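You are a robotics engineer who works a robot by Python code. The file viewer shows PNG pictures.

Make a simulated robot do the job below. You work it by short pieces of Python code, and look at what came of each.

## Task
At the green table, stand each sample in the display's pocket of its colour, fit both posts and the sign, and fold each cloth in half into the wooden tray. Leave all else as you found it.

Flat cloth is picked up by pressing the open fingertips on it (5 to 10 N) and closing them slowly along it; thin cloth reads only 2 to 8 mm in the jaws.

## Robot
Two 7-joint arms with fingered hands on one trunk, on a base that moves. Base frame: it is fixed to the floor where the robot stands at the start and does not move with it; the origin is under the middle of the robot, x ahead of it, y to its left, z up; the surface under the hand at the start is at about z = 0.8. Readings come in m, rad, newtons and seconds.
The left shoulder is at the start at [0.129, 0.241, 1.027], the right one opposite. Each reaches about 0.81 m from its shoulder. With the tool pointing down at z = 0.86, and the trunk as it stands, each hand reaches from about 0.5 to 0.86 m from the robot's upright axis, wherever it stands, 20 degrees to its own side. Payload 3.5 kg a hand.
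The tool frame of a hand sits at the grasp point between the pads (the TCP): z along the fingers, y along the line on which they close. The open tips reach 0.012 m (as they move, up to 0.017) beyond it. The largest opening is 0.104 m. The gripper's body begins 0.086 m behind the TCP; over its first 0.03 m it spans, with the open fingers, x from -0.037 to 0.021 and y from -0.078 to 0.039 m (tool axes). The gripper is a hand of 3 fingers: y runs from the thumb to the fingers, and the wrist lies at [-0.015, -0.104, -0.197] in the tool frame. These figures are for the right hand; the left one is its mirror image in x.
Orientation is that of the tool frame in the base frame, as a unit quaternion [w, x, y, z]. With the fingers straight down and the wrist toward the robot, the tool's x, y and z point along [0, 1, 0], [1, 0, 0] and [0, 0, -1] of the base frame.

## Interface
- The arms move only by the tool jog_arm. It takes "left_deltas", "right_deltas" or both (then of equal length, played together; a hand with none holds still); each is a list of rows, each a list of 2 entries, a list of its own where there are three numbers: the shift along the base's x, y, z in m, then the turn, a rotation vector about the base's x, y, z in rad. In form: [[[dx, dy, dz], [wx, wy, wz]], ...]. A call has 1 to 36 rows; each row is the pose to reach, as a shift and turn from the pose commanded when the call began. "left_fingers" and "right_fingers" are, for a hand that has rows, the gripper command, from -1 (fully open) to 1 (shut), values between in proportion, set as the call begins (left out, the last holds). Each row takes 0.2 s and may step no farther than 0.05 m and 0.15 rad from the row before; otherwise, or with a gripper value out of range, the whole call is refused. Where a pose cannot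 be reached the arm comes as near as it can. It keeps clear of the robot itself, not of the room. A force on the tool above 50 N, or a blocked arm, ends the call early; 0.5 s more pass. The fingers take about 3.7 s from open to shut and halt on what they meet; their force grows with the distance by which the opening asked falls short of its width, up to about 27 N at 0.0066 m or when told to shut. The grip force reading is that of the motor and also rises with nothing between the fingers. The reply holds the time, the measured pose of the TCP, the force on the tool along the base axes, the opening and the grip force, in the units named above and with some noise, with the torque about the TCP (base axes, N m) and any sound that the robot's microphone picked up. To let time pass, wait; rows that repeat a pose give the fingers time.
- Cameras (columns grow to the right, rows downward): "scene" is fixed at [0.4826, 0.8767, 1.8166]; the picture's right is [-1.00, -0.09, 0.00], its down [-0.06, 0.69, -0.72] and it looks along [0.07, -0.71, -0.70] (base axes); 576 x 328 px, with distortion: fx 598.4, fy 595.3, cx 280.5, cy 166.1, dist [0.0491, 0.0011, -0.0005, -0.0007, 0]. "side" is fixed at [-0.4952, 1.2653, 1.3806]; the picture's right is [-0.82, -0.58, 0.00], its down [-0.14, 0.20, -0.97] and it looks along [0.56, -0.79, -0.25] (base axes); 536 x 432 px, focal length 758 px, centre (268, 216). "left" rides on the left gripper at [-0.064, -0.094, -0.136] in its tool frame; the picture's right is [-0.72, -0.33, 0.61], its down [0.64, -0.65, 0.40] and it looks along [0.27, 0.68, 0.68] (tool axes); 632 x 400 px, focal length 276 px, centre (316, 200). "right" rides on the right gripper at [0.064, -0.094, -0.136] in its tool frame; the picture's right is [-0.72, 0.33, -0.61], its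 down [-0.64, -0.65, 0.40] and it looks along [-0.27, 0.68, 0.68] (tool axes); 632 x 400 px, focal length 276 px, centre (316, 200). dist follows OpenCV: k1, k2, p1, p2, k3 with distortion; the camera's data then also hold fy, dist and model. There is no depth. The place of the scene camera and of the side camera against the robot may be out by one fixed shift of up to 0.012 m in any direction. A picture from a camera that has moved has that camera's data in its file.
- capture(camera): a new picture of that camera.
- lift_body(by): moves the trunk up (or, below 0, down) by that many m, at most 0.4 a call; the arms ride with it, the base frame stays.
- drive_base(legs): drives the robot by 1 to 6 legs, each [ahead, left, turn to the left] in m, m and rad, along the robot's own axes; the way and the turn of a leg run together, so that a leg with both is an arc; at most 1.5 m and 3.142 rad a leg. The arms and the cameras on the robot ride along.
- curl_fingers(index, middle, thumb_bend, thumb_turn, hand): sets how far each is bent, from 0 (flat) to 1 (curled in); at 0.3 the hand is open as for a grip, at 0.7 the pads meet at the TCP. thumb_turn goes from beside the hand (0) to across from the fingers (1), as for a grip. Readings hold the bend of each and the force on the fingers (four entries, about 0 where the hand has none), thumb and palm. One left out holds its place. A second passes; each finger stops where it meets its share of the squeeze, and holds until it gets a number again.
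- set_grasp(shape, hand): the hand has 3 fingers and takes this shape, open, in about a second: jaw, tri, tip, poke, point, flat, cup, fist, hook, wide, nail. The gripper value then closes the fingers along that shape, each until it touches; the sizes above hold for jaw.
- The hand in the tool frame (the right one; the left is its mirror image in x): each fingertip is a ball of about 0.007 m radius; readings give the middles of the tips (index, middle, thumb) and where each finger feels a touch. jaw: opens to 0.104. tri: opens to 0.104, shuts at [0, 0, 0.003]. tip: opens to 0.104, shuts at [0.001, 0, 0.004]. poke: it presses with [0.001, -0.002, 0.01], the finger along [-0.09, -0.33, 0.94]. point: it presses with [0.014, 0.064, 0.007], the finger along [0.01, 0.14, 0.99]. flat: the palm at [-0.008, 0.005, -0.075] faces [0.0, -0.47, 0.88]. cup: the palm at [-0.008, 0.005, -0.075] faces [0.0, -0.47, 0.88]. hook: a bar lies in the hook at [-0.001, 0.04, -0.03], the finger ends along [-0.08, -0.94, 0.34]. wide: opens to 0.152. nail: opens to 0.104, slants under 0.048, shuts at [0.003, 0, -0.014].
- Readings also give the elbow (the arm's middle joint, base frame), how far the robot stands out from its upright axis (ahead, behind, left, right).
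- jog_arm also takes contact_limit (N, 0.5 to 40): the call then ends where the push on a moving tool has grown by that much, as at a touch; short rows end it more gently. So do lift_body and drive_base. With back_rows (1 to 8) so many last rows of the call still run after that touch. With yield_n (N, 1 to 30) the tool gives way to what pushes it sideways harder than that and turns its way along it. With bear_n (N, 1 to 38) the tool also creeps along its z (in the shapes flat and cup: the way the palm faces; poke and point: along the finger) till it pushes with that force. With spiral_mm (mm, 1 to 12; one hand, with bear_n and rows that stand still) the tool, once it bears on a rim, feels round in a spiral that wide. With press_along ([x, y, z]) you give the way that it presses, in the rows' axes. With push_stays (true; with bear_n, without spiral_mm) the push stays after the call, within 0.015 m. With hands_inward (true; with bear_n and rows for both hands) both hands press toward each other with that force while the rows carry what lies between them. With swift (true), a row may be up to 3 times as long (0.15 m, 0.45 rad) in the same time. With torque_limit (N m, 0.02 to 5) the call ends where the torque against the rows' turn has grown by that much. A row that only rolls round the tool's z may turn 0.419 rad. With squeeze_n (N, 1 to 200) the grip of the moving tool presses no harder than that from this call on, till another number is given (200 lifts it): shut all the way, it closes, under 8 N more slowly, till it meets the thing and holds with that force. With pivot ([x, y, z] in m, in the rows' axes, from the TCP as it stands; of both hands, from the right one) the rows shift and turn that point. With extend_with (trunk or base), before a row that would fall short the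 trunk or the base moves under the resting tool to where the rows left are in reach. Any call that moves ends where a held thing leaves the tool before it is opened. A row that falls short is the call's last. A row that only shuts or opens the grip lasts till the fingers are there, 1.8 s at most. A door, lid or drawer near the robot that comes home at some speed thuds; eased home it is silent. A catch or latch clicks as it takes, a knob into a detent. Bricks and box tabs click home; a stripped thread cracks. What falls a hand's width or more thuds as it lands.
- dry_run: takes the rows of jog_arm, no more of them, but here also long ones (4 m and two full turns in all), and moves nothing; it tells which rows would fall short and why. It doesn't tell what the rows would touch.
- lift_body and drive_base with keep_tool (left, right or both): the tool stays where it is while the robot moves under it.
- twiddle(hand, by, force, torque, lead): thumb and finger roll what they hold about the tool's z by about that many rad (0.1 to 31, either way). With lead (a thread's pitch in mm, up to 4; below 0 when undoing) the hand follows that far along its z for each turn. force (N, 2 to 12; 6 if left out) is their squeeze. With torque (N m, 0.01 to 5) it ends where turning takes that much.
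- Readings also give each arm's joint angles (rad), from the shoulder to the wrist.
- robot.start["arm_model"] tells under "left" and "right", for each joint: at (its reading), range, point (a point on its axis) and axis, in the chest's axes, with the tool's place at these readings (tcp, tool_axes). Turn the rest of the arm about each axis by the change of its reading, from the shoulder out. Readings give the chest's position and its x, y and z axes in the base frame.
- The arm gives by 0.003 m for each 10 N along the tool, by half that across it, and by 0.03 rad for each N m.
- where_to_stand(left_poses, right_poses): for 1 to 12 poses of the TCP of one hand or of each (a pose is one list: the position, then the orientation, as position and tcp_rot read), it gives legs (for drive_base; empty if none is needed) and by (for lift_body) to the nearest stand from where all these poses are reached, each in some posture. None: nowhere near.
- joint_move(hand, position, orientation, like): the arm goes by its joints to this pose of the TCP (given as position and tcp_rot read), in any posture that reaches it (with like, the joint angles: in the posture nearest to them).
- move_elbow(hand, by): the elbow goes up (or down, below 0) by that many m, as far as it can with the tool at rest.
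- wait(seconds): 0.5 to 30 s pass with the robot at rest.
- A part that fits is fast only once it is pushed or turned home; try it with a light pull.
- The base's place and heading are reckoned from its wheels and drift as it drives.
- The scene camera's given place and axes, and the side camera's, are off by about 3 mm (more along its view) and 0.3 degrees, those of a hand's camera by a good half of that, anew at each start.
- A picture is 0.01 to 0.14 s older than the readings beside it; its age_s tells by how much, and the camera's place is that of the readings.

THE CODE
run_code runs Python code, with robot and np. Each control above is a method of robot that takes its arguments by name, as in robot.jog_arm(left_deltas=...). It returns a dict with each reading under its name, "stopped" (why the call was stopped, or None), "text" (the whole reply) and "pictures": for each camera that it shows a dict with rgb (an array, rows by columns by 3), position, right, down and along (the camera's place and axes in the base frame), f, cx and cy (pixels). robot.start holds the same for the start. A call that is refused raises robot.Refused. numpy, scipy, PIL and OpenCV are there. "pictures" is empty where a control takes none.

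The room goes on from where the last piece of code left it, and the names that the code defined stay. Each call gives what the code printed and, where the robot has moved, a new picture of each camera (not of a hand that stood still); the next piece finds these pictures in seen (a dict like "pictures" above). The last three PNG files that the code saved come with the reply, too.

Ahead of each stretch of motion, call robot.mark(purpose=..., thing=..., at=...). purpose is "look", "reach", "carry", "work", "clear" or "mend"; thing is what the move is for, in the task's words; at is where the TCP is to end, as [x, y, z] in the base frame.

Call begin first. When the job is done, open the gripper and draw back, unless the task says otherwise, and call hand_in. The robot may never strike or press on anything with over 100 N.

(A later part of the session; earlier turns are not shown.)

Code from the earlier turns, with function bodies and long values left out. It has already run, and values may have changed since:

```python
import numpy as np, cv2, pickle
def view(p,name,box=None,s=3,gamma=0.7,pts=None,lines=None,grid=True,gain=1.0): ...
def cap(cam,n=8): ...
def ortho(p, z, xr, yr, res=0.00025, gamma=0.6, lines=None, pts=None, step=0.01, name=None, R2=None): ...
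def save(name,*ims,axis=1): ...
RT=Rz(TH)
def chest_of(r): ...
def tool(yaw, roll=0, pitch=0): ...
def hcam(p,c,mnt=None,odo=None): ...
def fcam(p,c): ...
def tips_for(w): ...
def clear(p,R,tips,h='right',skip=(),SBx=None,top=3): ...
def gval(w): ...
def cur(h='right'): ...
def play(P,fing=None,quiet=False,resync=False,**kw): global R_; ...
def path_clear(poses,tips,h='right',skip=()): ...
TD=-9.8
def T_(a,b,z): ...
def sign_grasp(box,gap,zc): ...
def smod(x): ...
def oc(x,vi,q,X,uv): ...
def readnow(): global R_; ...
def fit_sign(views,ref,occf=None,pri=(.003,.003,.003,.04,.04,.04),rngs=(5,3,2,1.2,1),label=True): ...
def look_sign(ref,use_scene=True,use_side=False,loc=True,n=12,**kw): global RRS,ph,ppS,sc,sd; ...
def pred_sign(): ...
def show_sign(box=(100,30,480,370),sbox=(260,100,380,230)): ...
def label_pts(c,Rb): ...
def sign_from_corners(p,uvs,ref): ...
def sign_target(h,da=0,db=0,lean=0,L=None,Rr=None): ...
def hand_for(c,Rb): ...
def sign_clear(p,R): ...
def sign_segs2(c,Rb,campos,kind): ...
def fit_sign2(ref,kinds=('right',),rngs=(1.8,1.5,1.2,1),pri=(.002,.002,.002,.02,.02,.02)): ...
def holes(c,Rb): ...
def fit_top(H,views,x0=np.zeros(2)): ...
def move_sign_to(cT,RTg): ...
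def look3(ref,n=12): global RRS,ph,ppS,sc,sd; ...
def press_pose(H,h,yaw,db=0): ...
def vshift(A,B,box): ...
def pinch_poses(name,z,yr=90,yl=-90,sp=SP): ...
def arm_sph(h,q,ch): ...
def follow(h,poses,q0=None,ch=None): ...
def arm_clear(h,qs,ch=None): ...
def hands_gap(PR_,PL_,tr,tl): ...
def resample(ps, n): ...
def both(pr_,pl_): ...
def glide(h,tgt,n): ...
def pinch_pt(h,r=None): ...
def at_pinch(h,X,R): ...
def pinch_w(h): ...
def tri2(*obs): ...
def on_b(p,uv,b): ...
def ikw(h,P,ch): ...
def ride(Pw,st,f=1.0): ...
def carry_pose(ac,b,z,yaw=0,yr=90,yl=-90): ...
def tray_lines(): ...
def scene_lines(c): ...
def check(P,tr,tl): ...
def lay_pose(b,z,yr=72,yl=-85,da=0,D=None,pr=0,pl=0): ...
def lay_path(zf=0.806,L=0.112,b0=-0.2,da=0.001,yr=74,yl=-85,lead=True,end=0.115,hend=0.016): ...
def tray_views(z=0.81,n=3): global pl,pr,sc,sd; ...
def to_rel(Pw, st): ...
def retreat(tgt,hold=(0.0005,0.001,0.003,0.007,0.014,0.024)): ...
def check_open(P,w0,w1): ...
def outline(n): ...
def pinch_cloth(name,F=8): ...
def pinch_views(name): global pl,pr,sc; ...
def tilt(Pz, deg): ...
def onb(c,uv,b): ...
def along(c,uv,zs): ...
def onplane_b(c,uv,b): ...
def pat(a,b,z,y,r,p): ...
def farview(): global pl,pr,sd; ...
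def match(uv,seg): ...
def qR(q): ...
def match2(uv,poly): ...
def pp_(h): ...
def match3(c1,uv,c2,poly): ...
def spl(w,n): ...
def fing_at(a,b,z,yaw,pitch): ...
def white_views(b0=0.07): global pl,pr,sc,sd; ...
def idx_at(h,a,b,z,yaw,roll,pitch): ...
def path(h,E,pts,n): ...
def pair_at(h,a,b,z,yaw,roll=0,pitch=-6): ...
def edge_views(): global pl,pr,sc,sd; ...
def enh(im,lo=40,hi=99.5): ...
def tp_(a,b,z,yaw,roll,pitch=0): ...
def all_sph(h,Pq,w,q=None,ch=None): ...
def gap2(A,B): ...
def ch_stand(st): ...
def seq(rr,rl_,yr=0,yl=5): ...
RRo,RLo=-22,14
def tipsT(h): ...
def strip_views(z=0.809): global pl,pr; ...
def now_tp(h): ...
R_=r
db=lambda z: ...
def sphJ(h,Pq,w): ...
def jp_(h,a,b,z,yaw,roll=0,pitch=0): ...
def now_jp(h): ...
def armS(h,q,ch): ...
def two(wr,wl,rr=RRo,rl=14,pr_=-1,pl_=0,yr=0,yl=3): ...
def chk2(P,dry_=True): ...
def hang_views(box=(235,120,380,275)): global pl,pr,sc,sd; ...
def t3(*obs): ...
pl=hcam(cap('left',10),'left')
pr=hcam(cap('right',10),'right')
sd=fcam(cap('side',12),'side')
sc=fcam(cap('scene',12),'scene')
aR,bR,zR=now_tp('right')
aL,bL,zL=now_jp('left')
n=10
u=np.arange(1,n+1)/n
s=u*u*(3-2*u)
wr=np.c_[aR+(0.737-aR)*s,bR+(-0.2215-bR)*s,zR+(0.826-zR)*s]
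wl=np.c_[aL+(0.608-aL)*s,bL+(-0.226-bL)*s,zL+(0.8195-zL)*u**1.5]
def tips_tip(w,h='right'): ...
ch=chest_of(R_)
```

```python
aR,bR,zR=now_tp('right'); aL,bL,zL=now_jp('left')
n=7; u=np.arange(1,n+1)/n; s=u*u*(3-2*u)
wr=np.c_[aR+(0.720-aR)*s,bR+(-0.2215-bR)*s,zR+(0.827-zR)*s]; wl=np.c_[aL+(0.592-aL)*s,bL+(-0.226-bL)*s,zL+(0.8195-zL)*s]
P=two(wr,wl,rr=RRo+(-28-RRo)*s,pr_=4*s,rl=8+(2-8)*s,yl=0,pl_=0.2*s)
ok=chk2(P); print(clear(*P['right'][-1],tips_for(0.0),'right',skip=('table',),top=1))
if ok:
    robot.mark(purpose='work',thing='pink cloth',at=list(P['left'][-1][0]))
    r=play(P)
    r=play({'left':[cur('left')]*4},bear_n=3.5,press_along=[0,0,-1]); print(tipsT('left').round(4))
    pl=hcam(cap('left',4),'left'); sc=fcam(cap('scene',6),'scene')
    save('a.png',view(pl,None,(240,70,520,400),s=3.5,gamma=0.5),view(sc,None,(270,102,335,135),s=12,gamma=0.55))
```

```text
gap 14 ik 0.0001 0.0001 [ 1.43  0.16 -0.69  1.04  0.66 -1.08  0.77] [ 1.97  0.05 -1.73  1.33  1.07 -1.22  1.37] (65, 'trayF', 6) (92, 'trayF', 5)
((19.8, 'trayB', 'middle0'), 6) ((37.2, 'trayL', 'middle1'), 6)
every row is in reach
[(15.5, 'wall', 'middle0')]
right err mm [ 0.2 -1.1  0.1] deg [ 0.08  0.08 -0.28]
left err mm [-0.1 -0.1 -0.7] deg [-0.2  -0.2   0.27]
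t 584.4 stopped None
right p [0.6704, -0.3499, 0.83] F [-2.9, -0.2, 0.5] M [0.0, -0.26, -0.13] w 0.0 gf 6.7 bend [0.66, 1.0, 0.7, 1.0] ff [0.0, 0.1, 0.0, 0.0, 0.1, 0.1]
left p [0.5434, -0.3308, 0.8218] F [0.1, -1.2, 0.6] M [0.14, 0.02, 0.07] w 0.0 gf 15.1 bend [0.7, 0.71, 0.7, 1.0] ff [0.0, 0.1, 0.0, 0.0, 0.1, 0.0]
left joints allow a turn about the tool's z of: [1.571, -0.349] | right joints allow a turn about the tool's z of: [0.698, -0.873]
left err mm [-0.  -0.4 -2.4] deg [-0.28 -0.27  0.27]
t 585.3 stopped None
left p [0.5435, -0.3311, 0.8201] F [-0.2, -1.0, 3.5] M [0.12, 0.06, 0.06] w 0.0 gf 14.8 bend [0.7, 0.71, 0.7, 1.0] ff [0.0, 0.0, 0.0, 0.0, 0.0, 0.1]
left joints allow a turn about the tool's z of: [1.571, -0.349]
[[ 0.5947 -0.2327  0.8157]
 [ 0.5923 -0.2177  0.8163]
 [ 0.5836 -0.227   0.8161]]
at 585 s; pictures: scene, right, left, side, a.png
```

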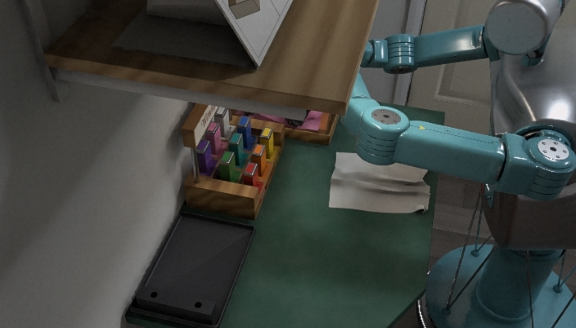

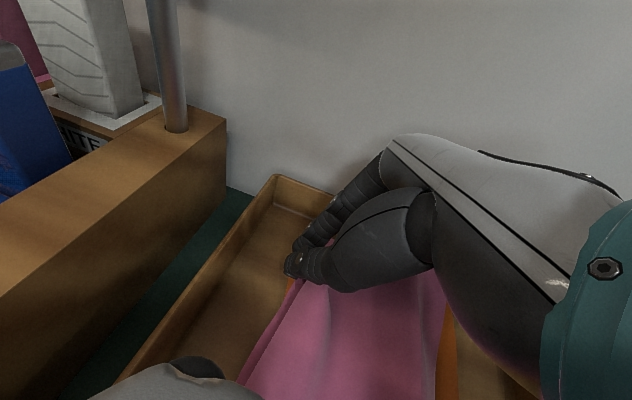

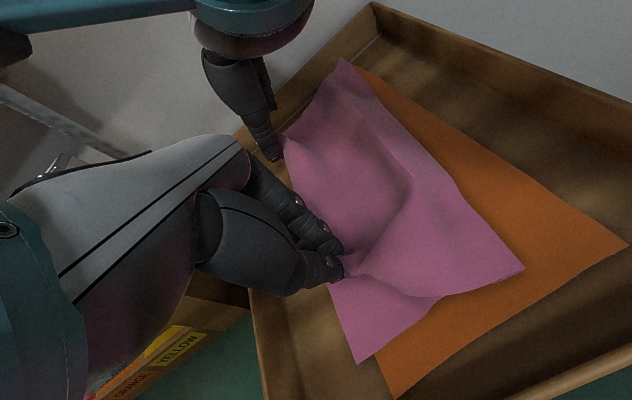

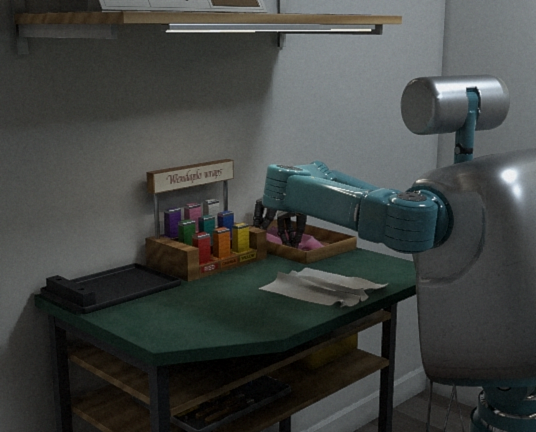

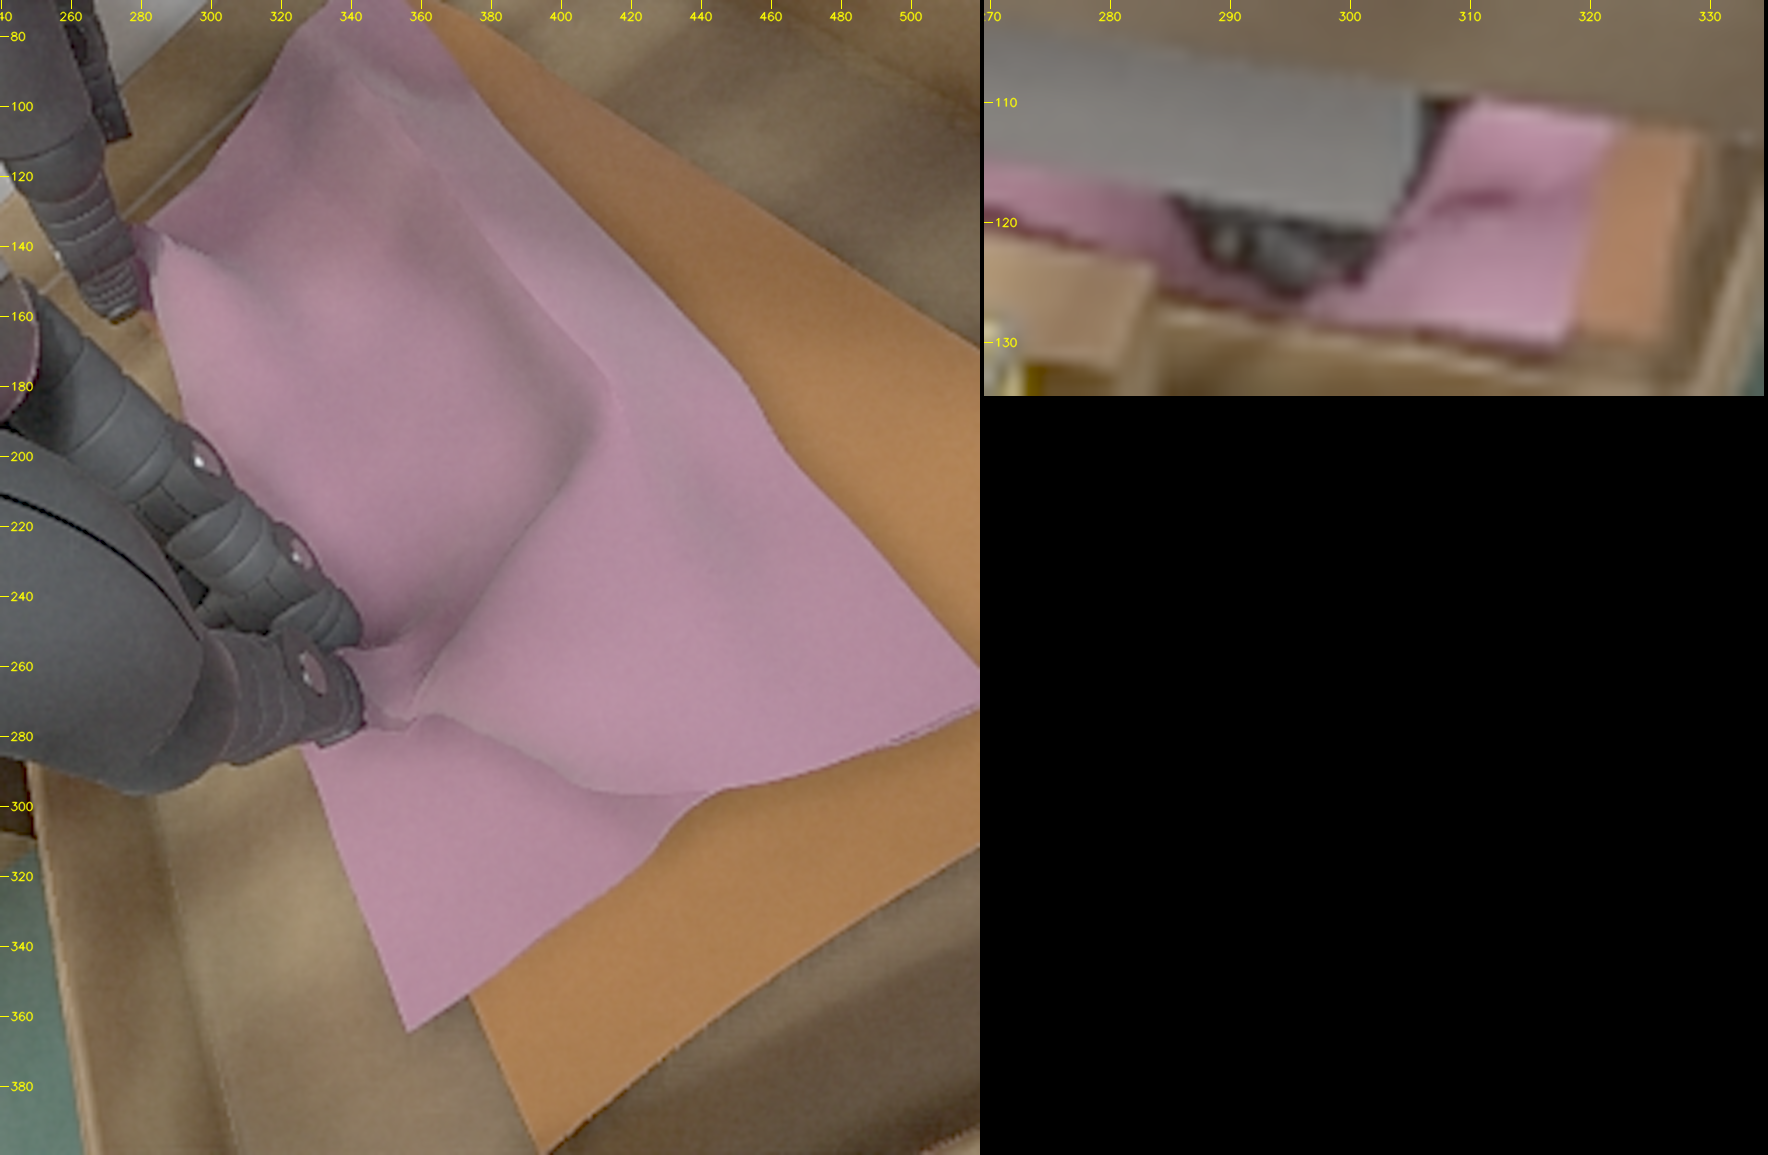

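```python
pl=hcam(cap('left',20),'left'); sc=fcam(cap('scene',16),'scene'); sd=fcam(cap('side',16),'side')
v=np.array(view(pl,None,(305,235,395,305),s=13,gamma=0.6)).astype(float)
m=(v[...,0]-v[...,1])>18; g=v[...,0]; lo_,hi_=np.percentile(g[m],[1,99.5]); e=np.clip((g-lo_)/(hi_-lo_),0,1)*255
save('a.png',np.dstack([e]*3).astype(np.uint8))
save('b.png',view(sc,None,(282,108,322,134),s=22,gamma=0.5),view(sd,None,(280,228,330,256),s=18,gamma=0.5))
for uv in[(355,278),(346,276),(361,273),(366,273),(412,296)]: print(uv); along(pl,uv,(0.809,0.815,0.822))
```

```text
(355, 278)
   [ 0.5734 -0.2335  0.809 ]
   [ 0.5703 -0.2356  0.815 ]
   [ 0.5667 -0.2381  0.822 ]
(346, 276)
   [ 0.5779 -0.2288  0.809 ]
   [ 0.5747 -0.2311  0.815 ]
   [ 0.5709 -0.2338  0.822 ]
(361, 273)
   [ 0.5738 -0.2384  0.809 ]
   [ 0.5707 -0.2403  0.815 ]
   [ 0.5671 -0.2425  0.822 ]
(366, 273)
   [ 0.572  -0.2412  0.809 ]
   [ 0.569 -0.243  0.815]
   [ 0.5655 -0.2451  0.822 ]
(412, 296)
   [ 0.547  -0.2574  0.809 ]
   [ 0.545  -0.2585  0.815 ]
   [ 0.5426 -0.2599  0.822 ]
at 585 s; pictures: a.png, b.png
```

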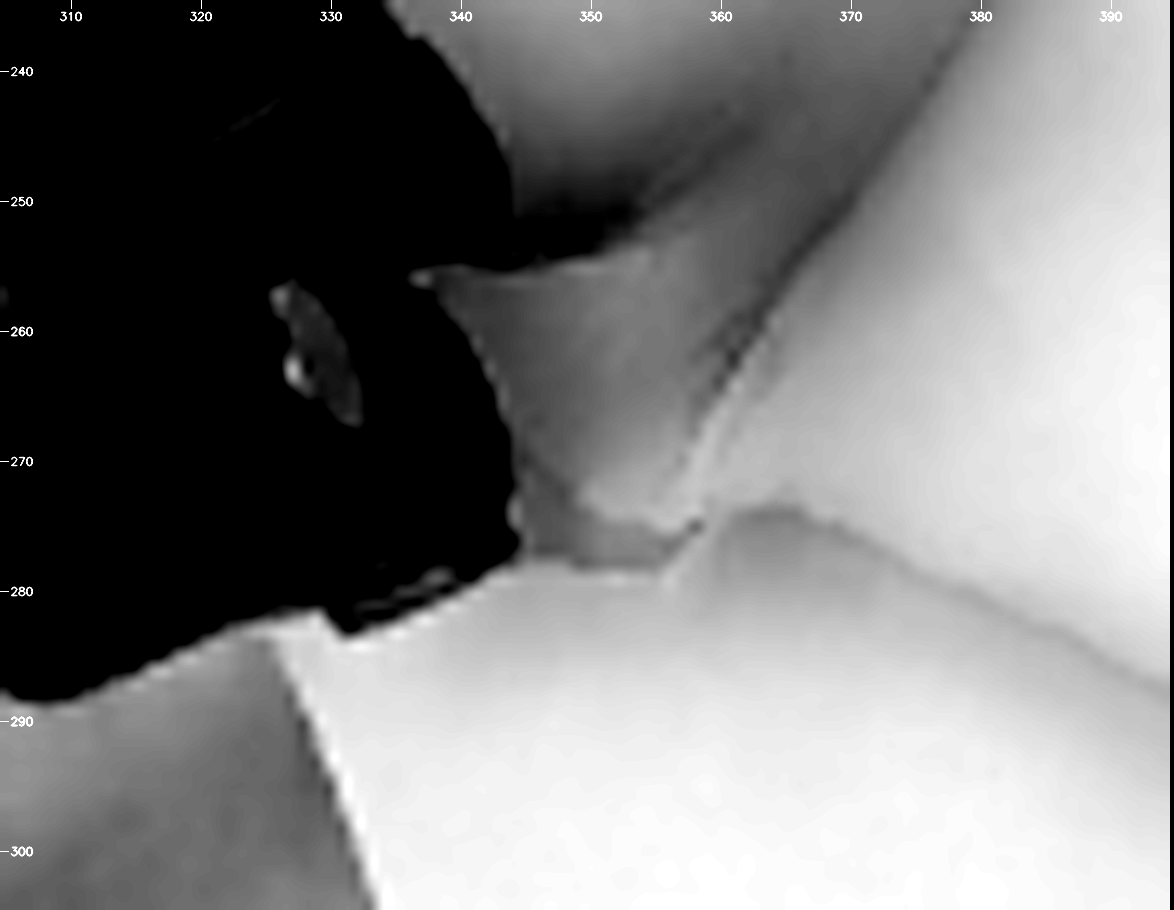

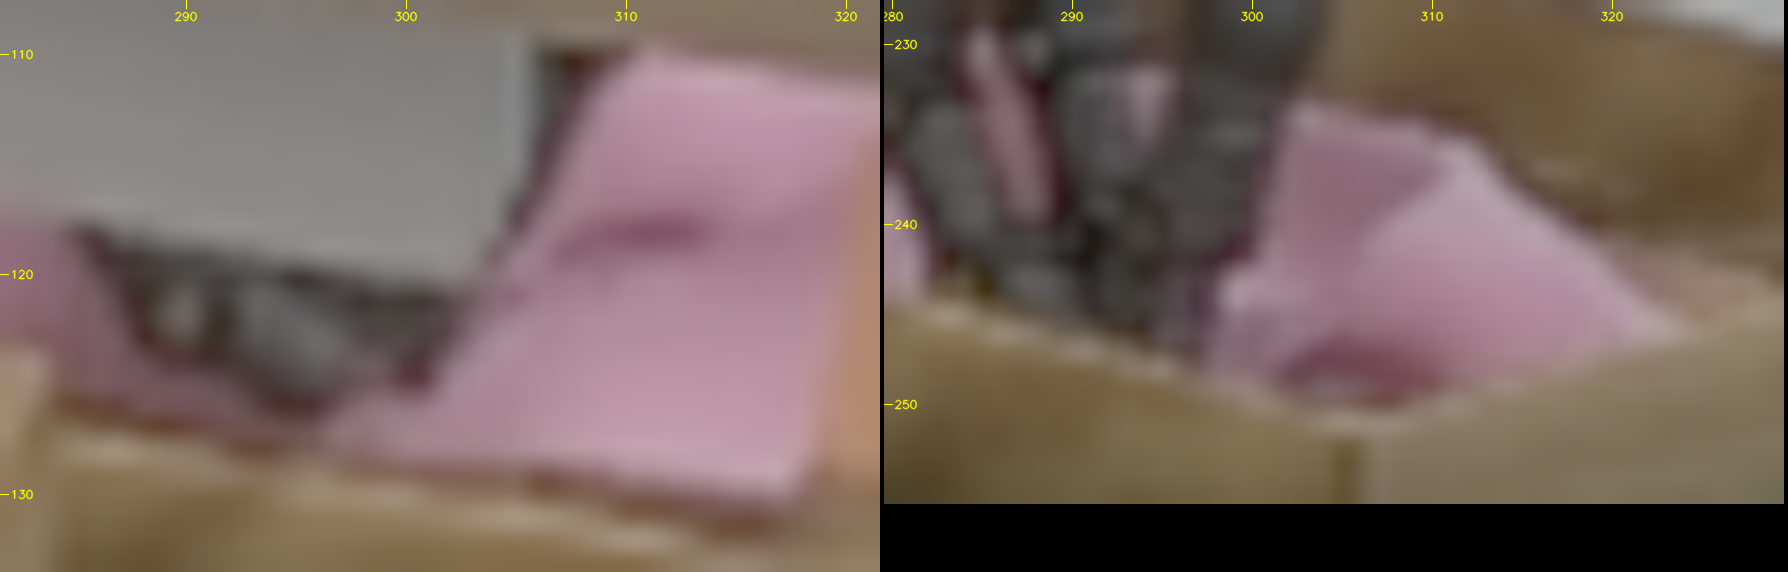

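```python
aL,bL,zL=now_jp('left'); print(aL,bL,zL)
u=np.r_[np.arange(1,9)/8,1,1]
P={'left':[jp_('left',aL-0.0215*x,bL+0.003*x,zL,-6*x,2,0.2+0.3*x) for x in u]}
robot.mark(purpose='work',thing='pink cloth',at=list(P['left'][-1][0]))
r=play(P,{'left':gval(0.042)},bear_n=3.5,press_along=[0,0,-1]); print(tipsT('left').round(4))
pl=hcam(cap('left',4),'left'); sc=fcam(cap('scene',6),'scene')
save('a.png',view(pl,None,(240,50,540,400),s=3.3,gamma=0.5),view(sc,None,(270,102,335,135),s=12,gamma=0.55))
save('b.png',ortho(pl,0.81,(0.49,0.78),(-0.37,-0.17),res=0.0003,R2=RT,step=0.02))
```

```text
0.5920442521481957 -0.2264080158418878 0.8170520474022642
left err mm [ 0.9  0.1 -2.1] deg [ 0.02 -0.03  0.13]
t 587.9 stopped None
left p [0.5236, -0.3244, 0.818] F [0.5, -1.0, 4.5] M [0.1, -0.12, 0.09] w 0.0429 gf 0.1 bend [0.54, 0.54, 0.53, 1.0] ff [0.1, 0.0, 0.0, 0.1, 0.1, 0.0]
left joints allow a turn about the tool's z of: [1.745, -0.524]
[[ 0.5997 -0.2339  0.8146]
 [ 0.6012 -0.2163  0.8133]
 [ 0.5425 -0.2209  0.8153]]
at 588 s; pictures: scene, left, side, a.png, b.png
```

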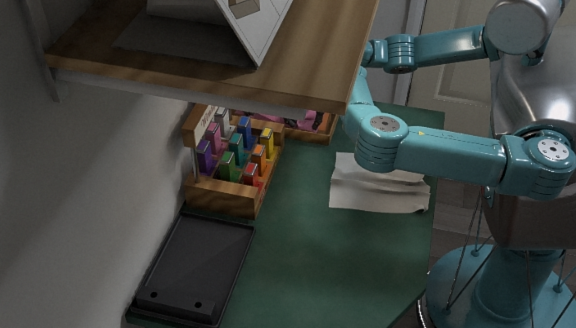

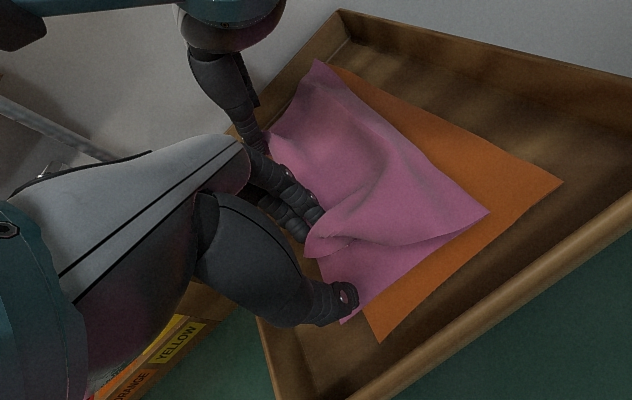

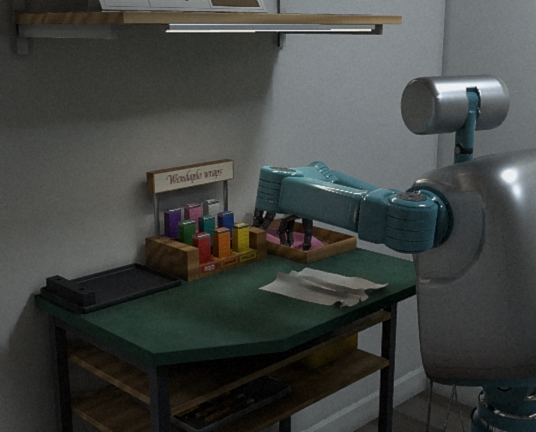

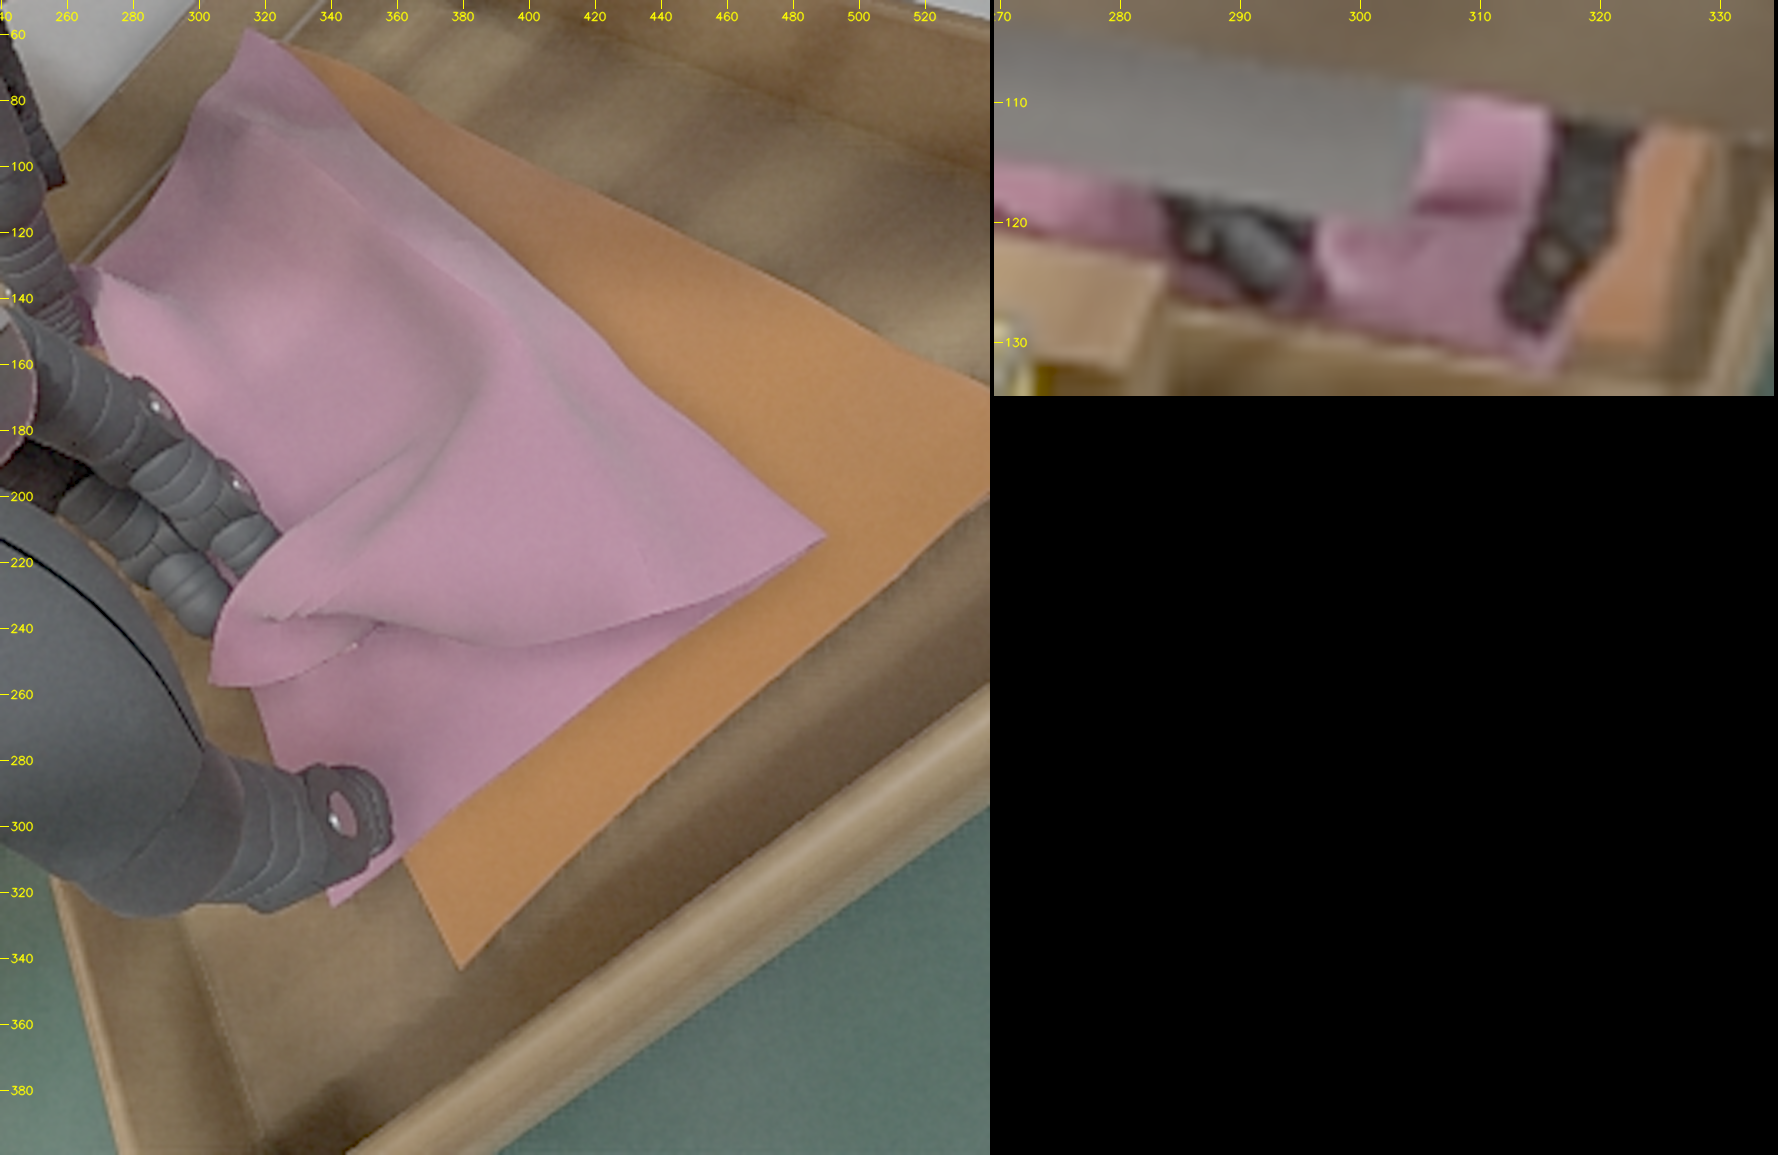

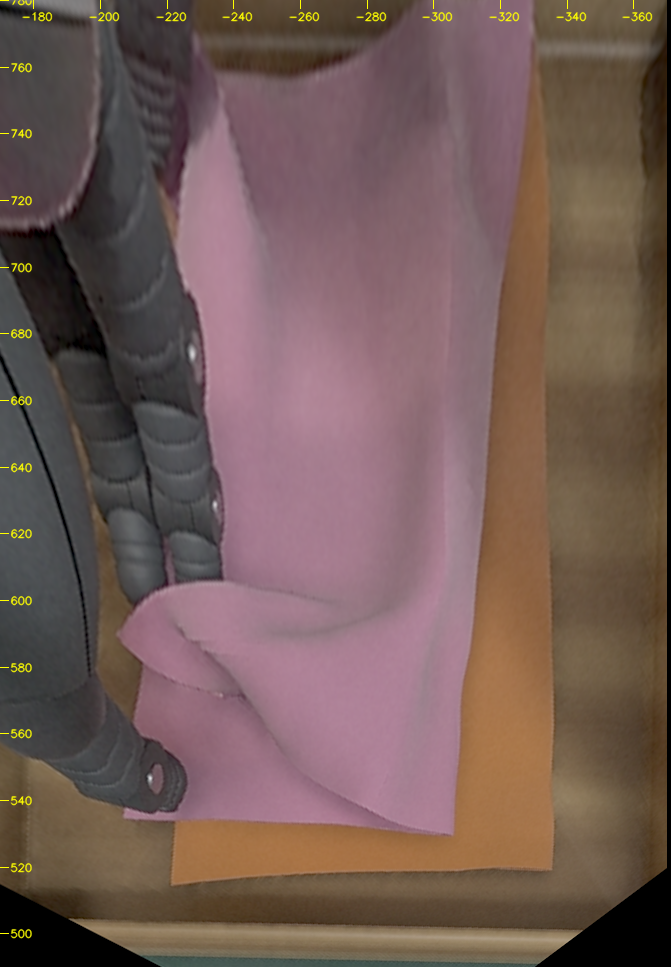

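```python
ch=chest_of(R_)
for yr,rr,pt in[(0,-28,22),(0,-28,28),(8,-28,28),(0,-22,28),(0,-15,30)]:
    A=tp_(0.747,-0.245,0.8195,yr,rr,pt); qa=follow('right',[tp_(0.735,-0.235,0.822,yr,rr,pt/2),A])[-1]
    cw=clear(*A,tips_for(0.0),'right',skip=('table',),top=2); cw2=clear(*A,tips_tip(0.016),'right',skip=('table',),top=1)
    gs=[]
    for B in[jp_('left',0.555,-0.21,0.86,-6,15,5),jp_('left',0.545,-0.20,0.86,-15,25,10),jp_('left',0.565,-0.232,0.817,-20,25,12)]:
        qb=follow('left',[B])[0]
        gs.append((round(gap2(all_sph('right',A,0.0,qa[0],ch),np.r_[sphJ('left',B,0.04),armS('left',qb[0],ch)])*1000),round(qb[1],3),arm_clear('left',[qb])[0]))
    print(yr,rr,pt,round(qa[1],3),cw,cw2,gs,arm_clear('right',[qa])[:2])
```

```text
0 -28 22 0.0 [(-1.1, 'trayB', 'middle1'), (1.5, 'wall', 'middle0')] [(-3.3, 'trayB', 'index1')] [(0, np.float64(0.0), 117), (20, np.float64(0.0), 111), (14, np.float64(0.0), 57)] (31, 'trayF')
0 -28 28 0.0 [(1.6, 'trayB', 'middle1'), (6.3, 'wall', 'middle0')] [(-0.4, 'trayB', 'index1')] [(-13, np.float64(0.0), 117), (4, np.float64(0.0), 111), (-4, np.float64(0.0), 57)] (16, 'trayF')
8 -28 28 0.0 [(-1.4, 'trayB', 'middle1'), (1.8, 'wall', 'middle0')] [(-1.0, 'trayB', 'index2')] [(8, np.float64(0.0), 117), (23, np.float64(0.0), 111), (11, np.float64(0.0), 57)] (22, 'trayF')
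0 -22 28 0.0 [(1.7, 'trayB', 'middle1'), (6.3, 'wall', 'middle0')] [(-0.3, 'trayB', 'index2')] [(-24, np.float64(0.0), 117), (-7, np.float64(0.0), 111), (-10, np.float64(0.0), 57)] (23, 'trayF')
0 -15 30 0.0 [(2.6, 'trayB', 'middle1'), (8.0, 'wall', 'middle0')] [(0.6, 'trayB', 'index2')] [(-18, np.float64(0.0), 117), (-24, np.float64(0.0), 111), (-19, np.float64(0.0), 57)] (25, 'trayF')
at 588 s; pictures: none, as the robot has not moved
```

```python
def th_pose(a,b,z,yaw,roll,pitch,w):
    R=tool(TD+yaw,roll,pitch); return (T_(a,b,z)-R@np.array([-0.0003,-w/2-0.0065,0.002]),R)
p_,R0_=cur('left'); t0_=(p_+R0_@np.array([-0.0003,-0.0429/2-0.0065,0.002]))@RT; print(t0_)
P={'left':[th_pose(*t0_,-6,2,pt,0.0429) for pt in(2.5,5,6)]+[th_pose(t0_[0]-0.014*x,t0_[1]+0.001*x,t0_[2],-6,2,6+2*x,0.0429) for x in(0.1,0.3,0.55,0.8,1,1)]}
print(path_clear(P['left'],tips_for(0.043)*[-1,1,1],'left',skip=('table',)))
robot.mark(purpose='mend',thing='pink cloth',at=list(P['left'][-1][0]))
r=play(P,bear_n=3,press_along=[0,0,-1]); print(tipsT('left').round(4))
def pv():
    global pl,pr,sc
    pl=hcam(cap('left',4),'left'); pr=hcam(cap('right',4),'right'); sc=fcam(cap('scene',6),'scene')
    save('a.png',view(pl,None,(230,20,560,400),s=3,gamma=0.5),view(sc,None,(228,102,335,135),s=8,gamma=0.55))
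    save('b.png',*[ortho(c,0.81,(0.49,0.78),(-0.37,-0.17),res=0.0003,R2=RT,step=0.02) for c in(pr,pl)])
pv()
```

```text
[ 0.5438 -0.2218  0.8158]
((10.1, 'trayF', 'thumb1'), 7)
left err mm [-1.   0.1 -0.7] deg [ 0.21  0.14 -0.36]
t 590.0 stopped None
left p [0.5085, -0.3207, 0.8209] F [1.4, -0.6, 3.1] M [0.05, 0.16, 0.03] w 0.0429 gf 0.1 bend [0.54, 0.54, 0.53, 1.0] ff [0.0, 0.1, 0.0, 0.0, 0.0, 0.0]
left joints allow a turn about the tool's z of: [2.094, -0.698]
[[ 0.5843 -0.2329  0.8212]
 [ 0.5861 -0.2155  0.8199]
 [ 0.5276 -0.2198  0.8145]]
at 590 s; pictures: scene, left, side, a.png, b.png
```

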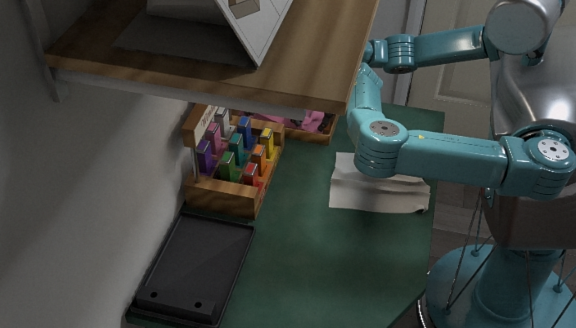

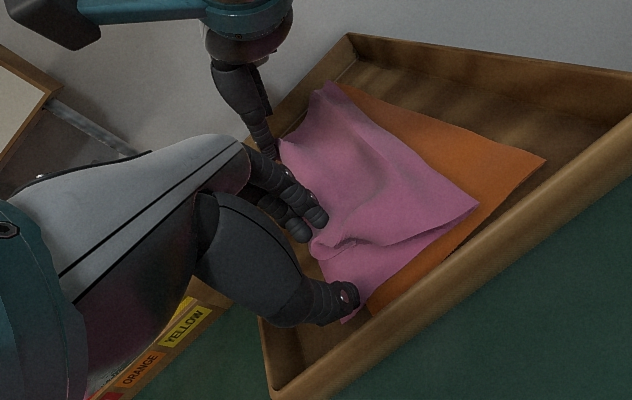

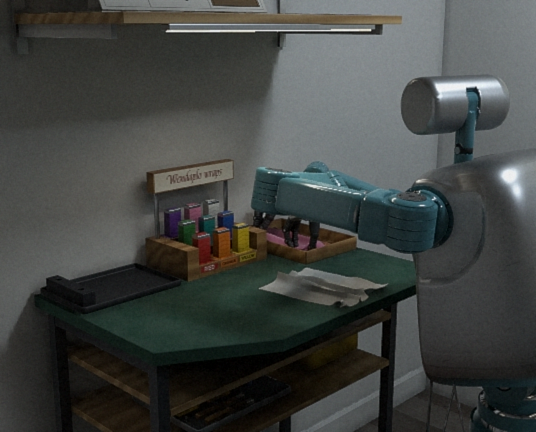

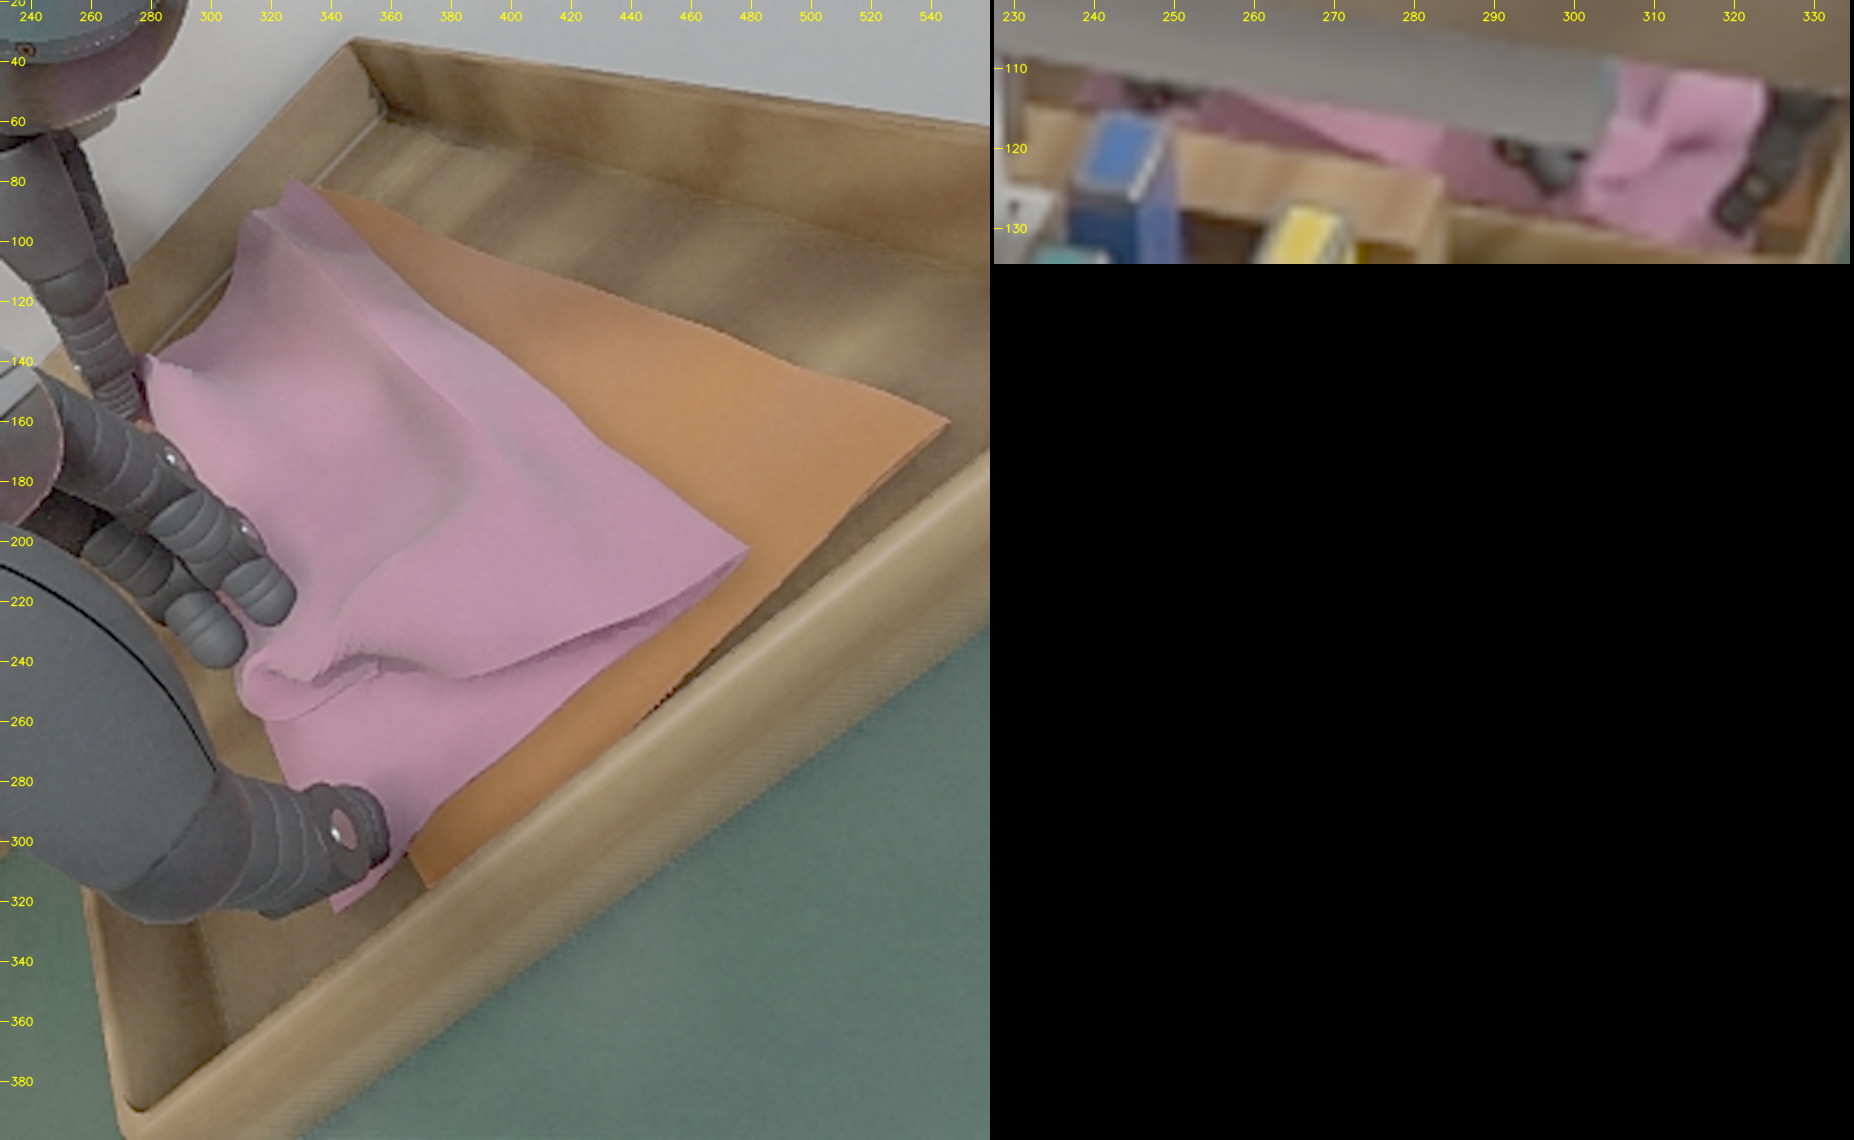

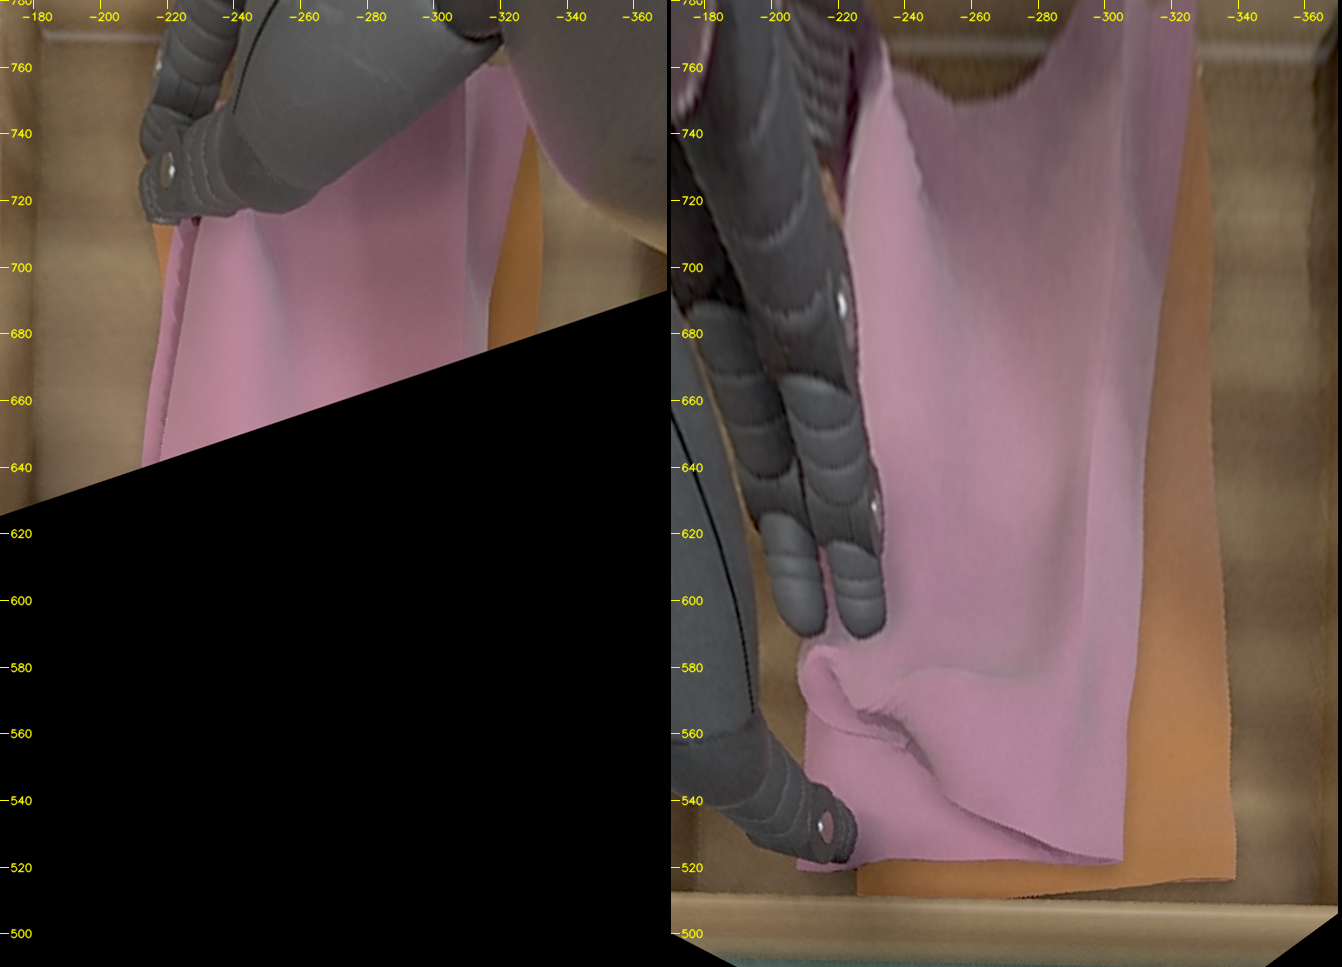

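```python
def gray_enh(v,thr=18):
    v=np.array(v).astype(float); m=(v[...,0]-v[...,1])>thr; g=v[...,0]; lo_,hi_=np.percentile(g[m],[1,99.5]); e=np.clip((g-lo_)/(hi_-lo_),0,1)*235+20*m
    return np.dstack([e]*3).astype(np.uint8)
pl=hcam(cap('left',20),'left'); sc=fcam(cap('scene',16),'scene'); sd=fcam(cap('side',16),'side')
save('a.png',gray_enh(view(pl,None,(295,205,405,280),s=13,gamma=0.6)))
save('b.png',view(sc,None,(288,106,328,134),s=22,gamma=0.6),view(sd,None,(280,228,330,256),s=18,gamma=0.5))
print(pl['position']@RT)
for uv in[(313,250),(325,259),(340,254),(356,246),(338,247),(354,239)]: print(uv); along(pl,uv,(0.809,0.815,0.822))
```

```text
[ 0.4385 -0.2697  0.9451]
(313, 250)
   [ 0.5789 -0.2107  0.809 ]
   [ 0.5727 -0.2133  0.815 ]
   [ 0.5655 -0.2163  0.822 ]
(325, 259)
   [ 0.5645 -0.2159  0.809 ]
   [ 0.559  -0.2183  0.815 ]
   [ 0.5525 -0.2211  0.822 ]
(340, 254)
   [ 0.5589 -0.227   0.809 ]
   [ 0.5536 -0.2289  0.815 ]
   [ 0.5474 -0.2311  0.822 ]
(356, 246)
   [ 0.5549 -0.2391  0.809 ]
   [ 0.5498 -0.2404  0.815 ]
   [ 0.5438 -0.242   0.822 ]
(338, 247)
   [ 0.5647 -0.2283  0.809 ]
   [ 0.5591 -0.2301  0.815 ]
   [ 0.5527 -0.2322  0.822 ]
(354, 239)
   [ 0.5605 -0.2406  0.809 ]
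   [ 0.5551 -0.2419  0.815 ]
   [ 0.5488 -0.2434  0.822 ]
at 590 s; pictures: a.png, b.png
```

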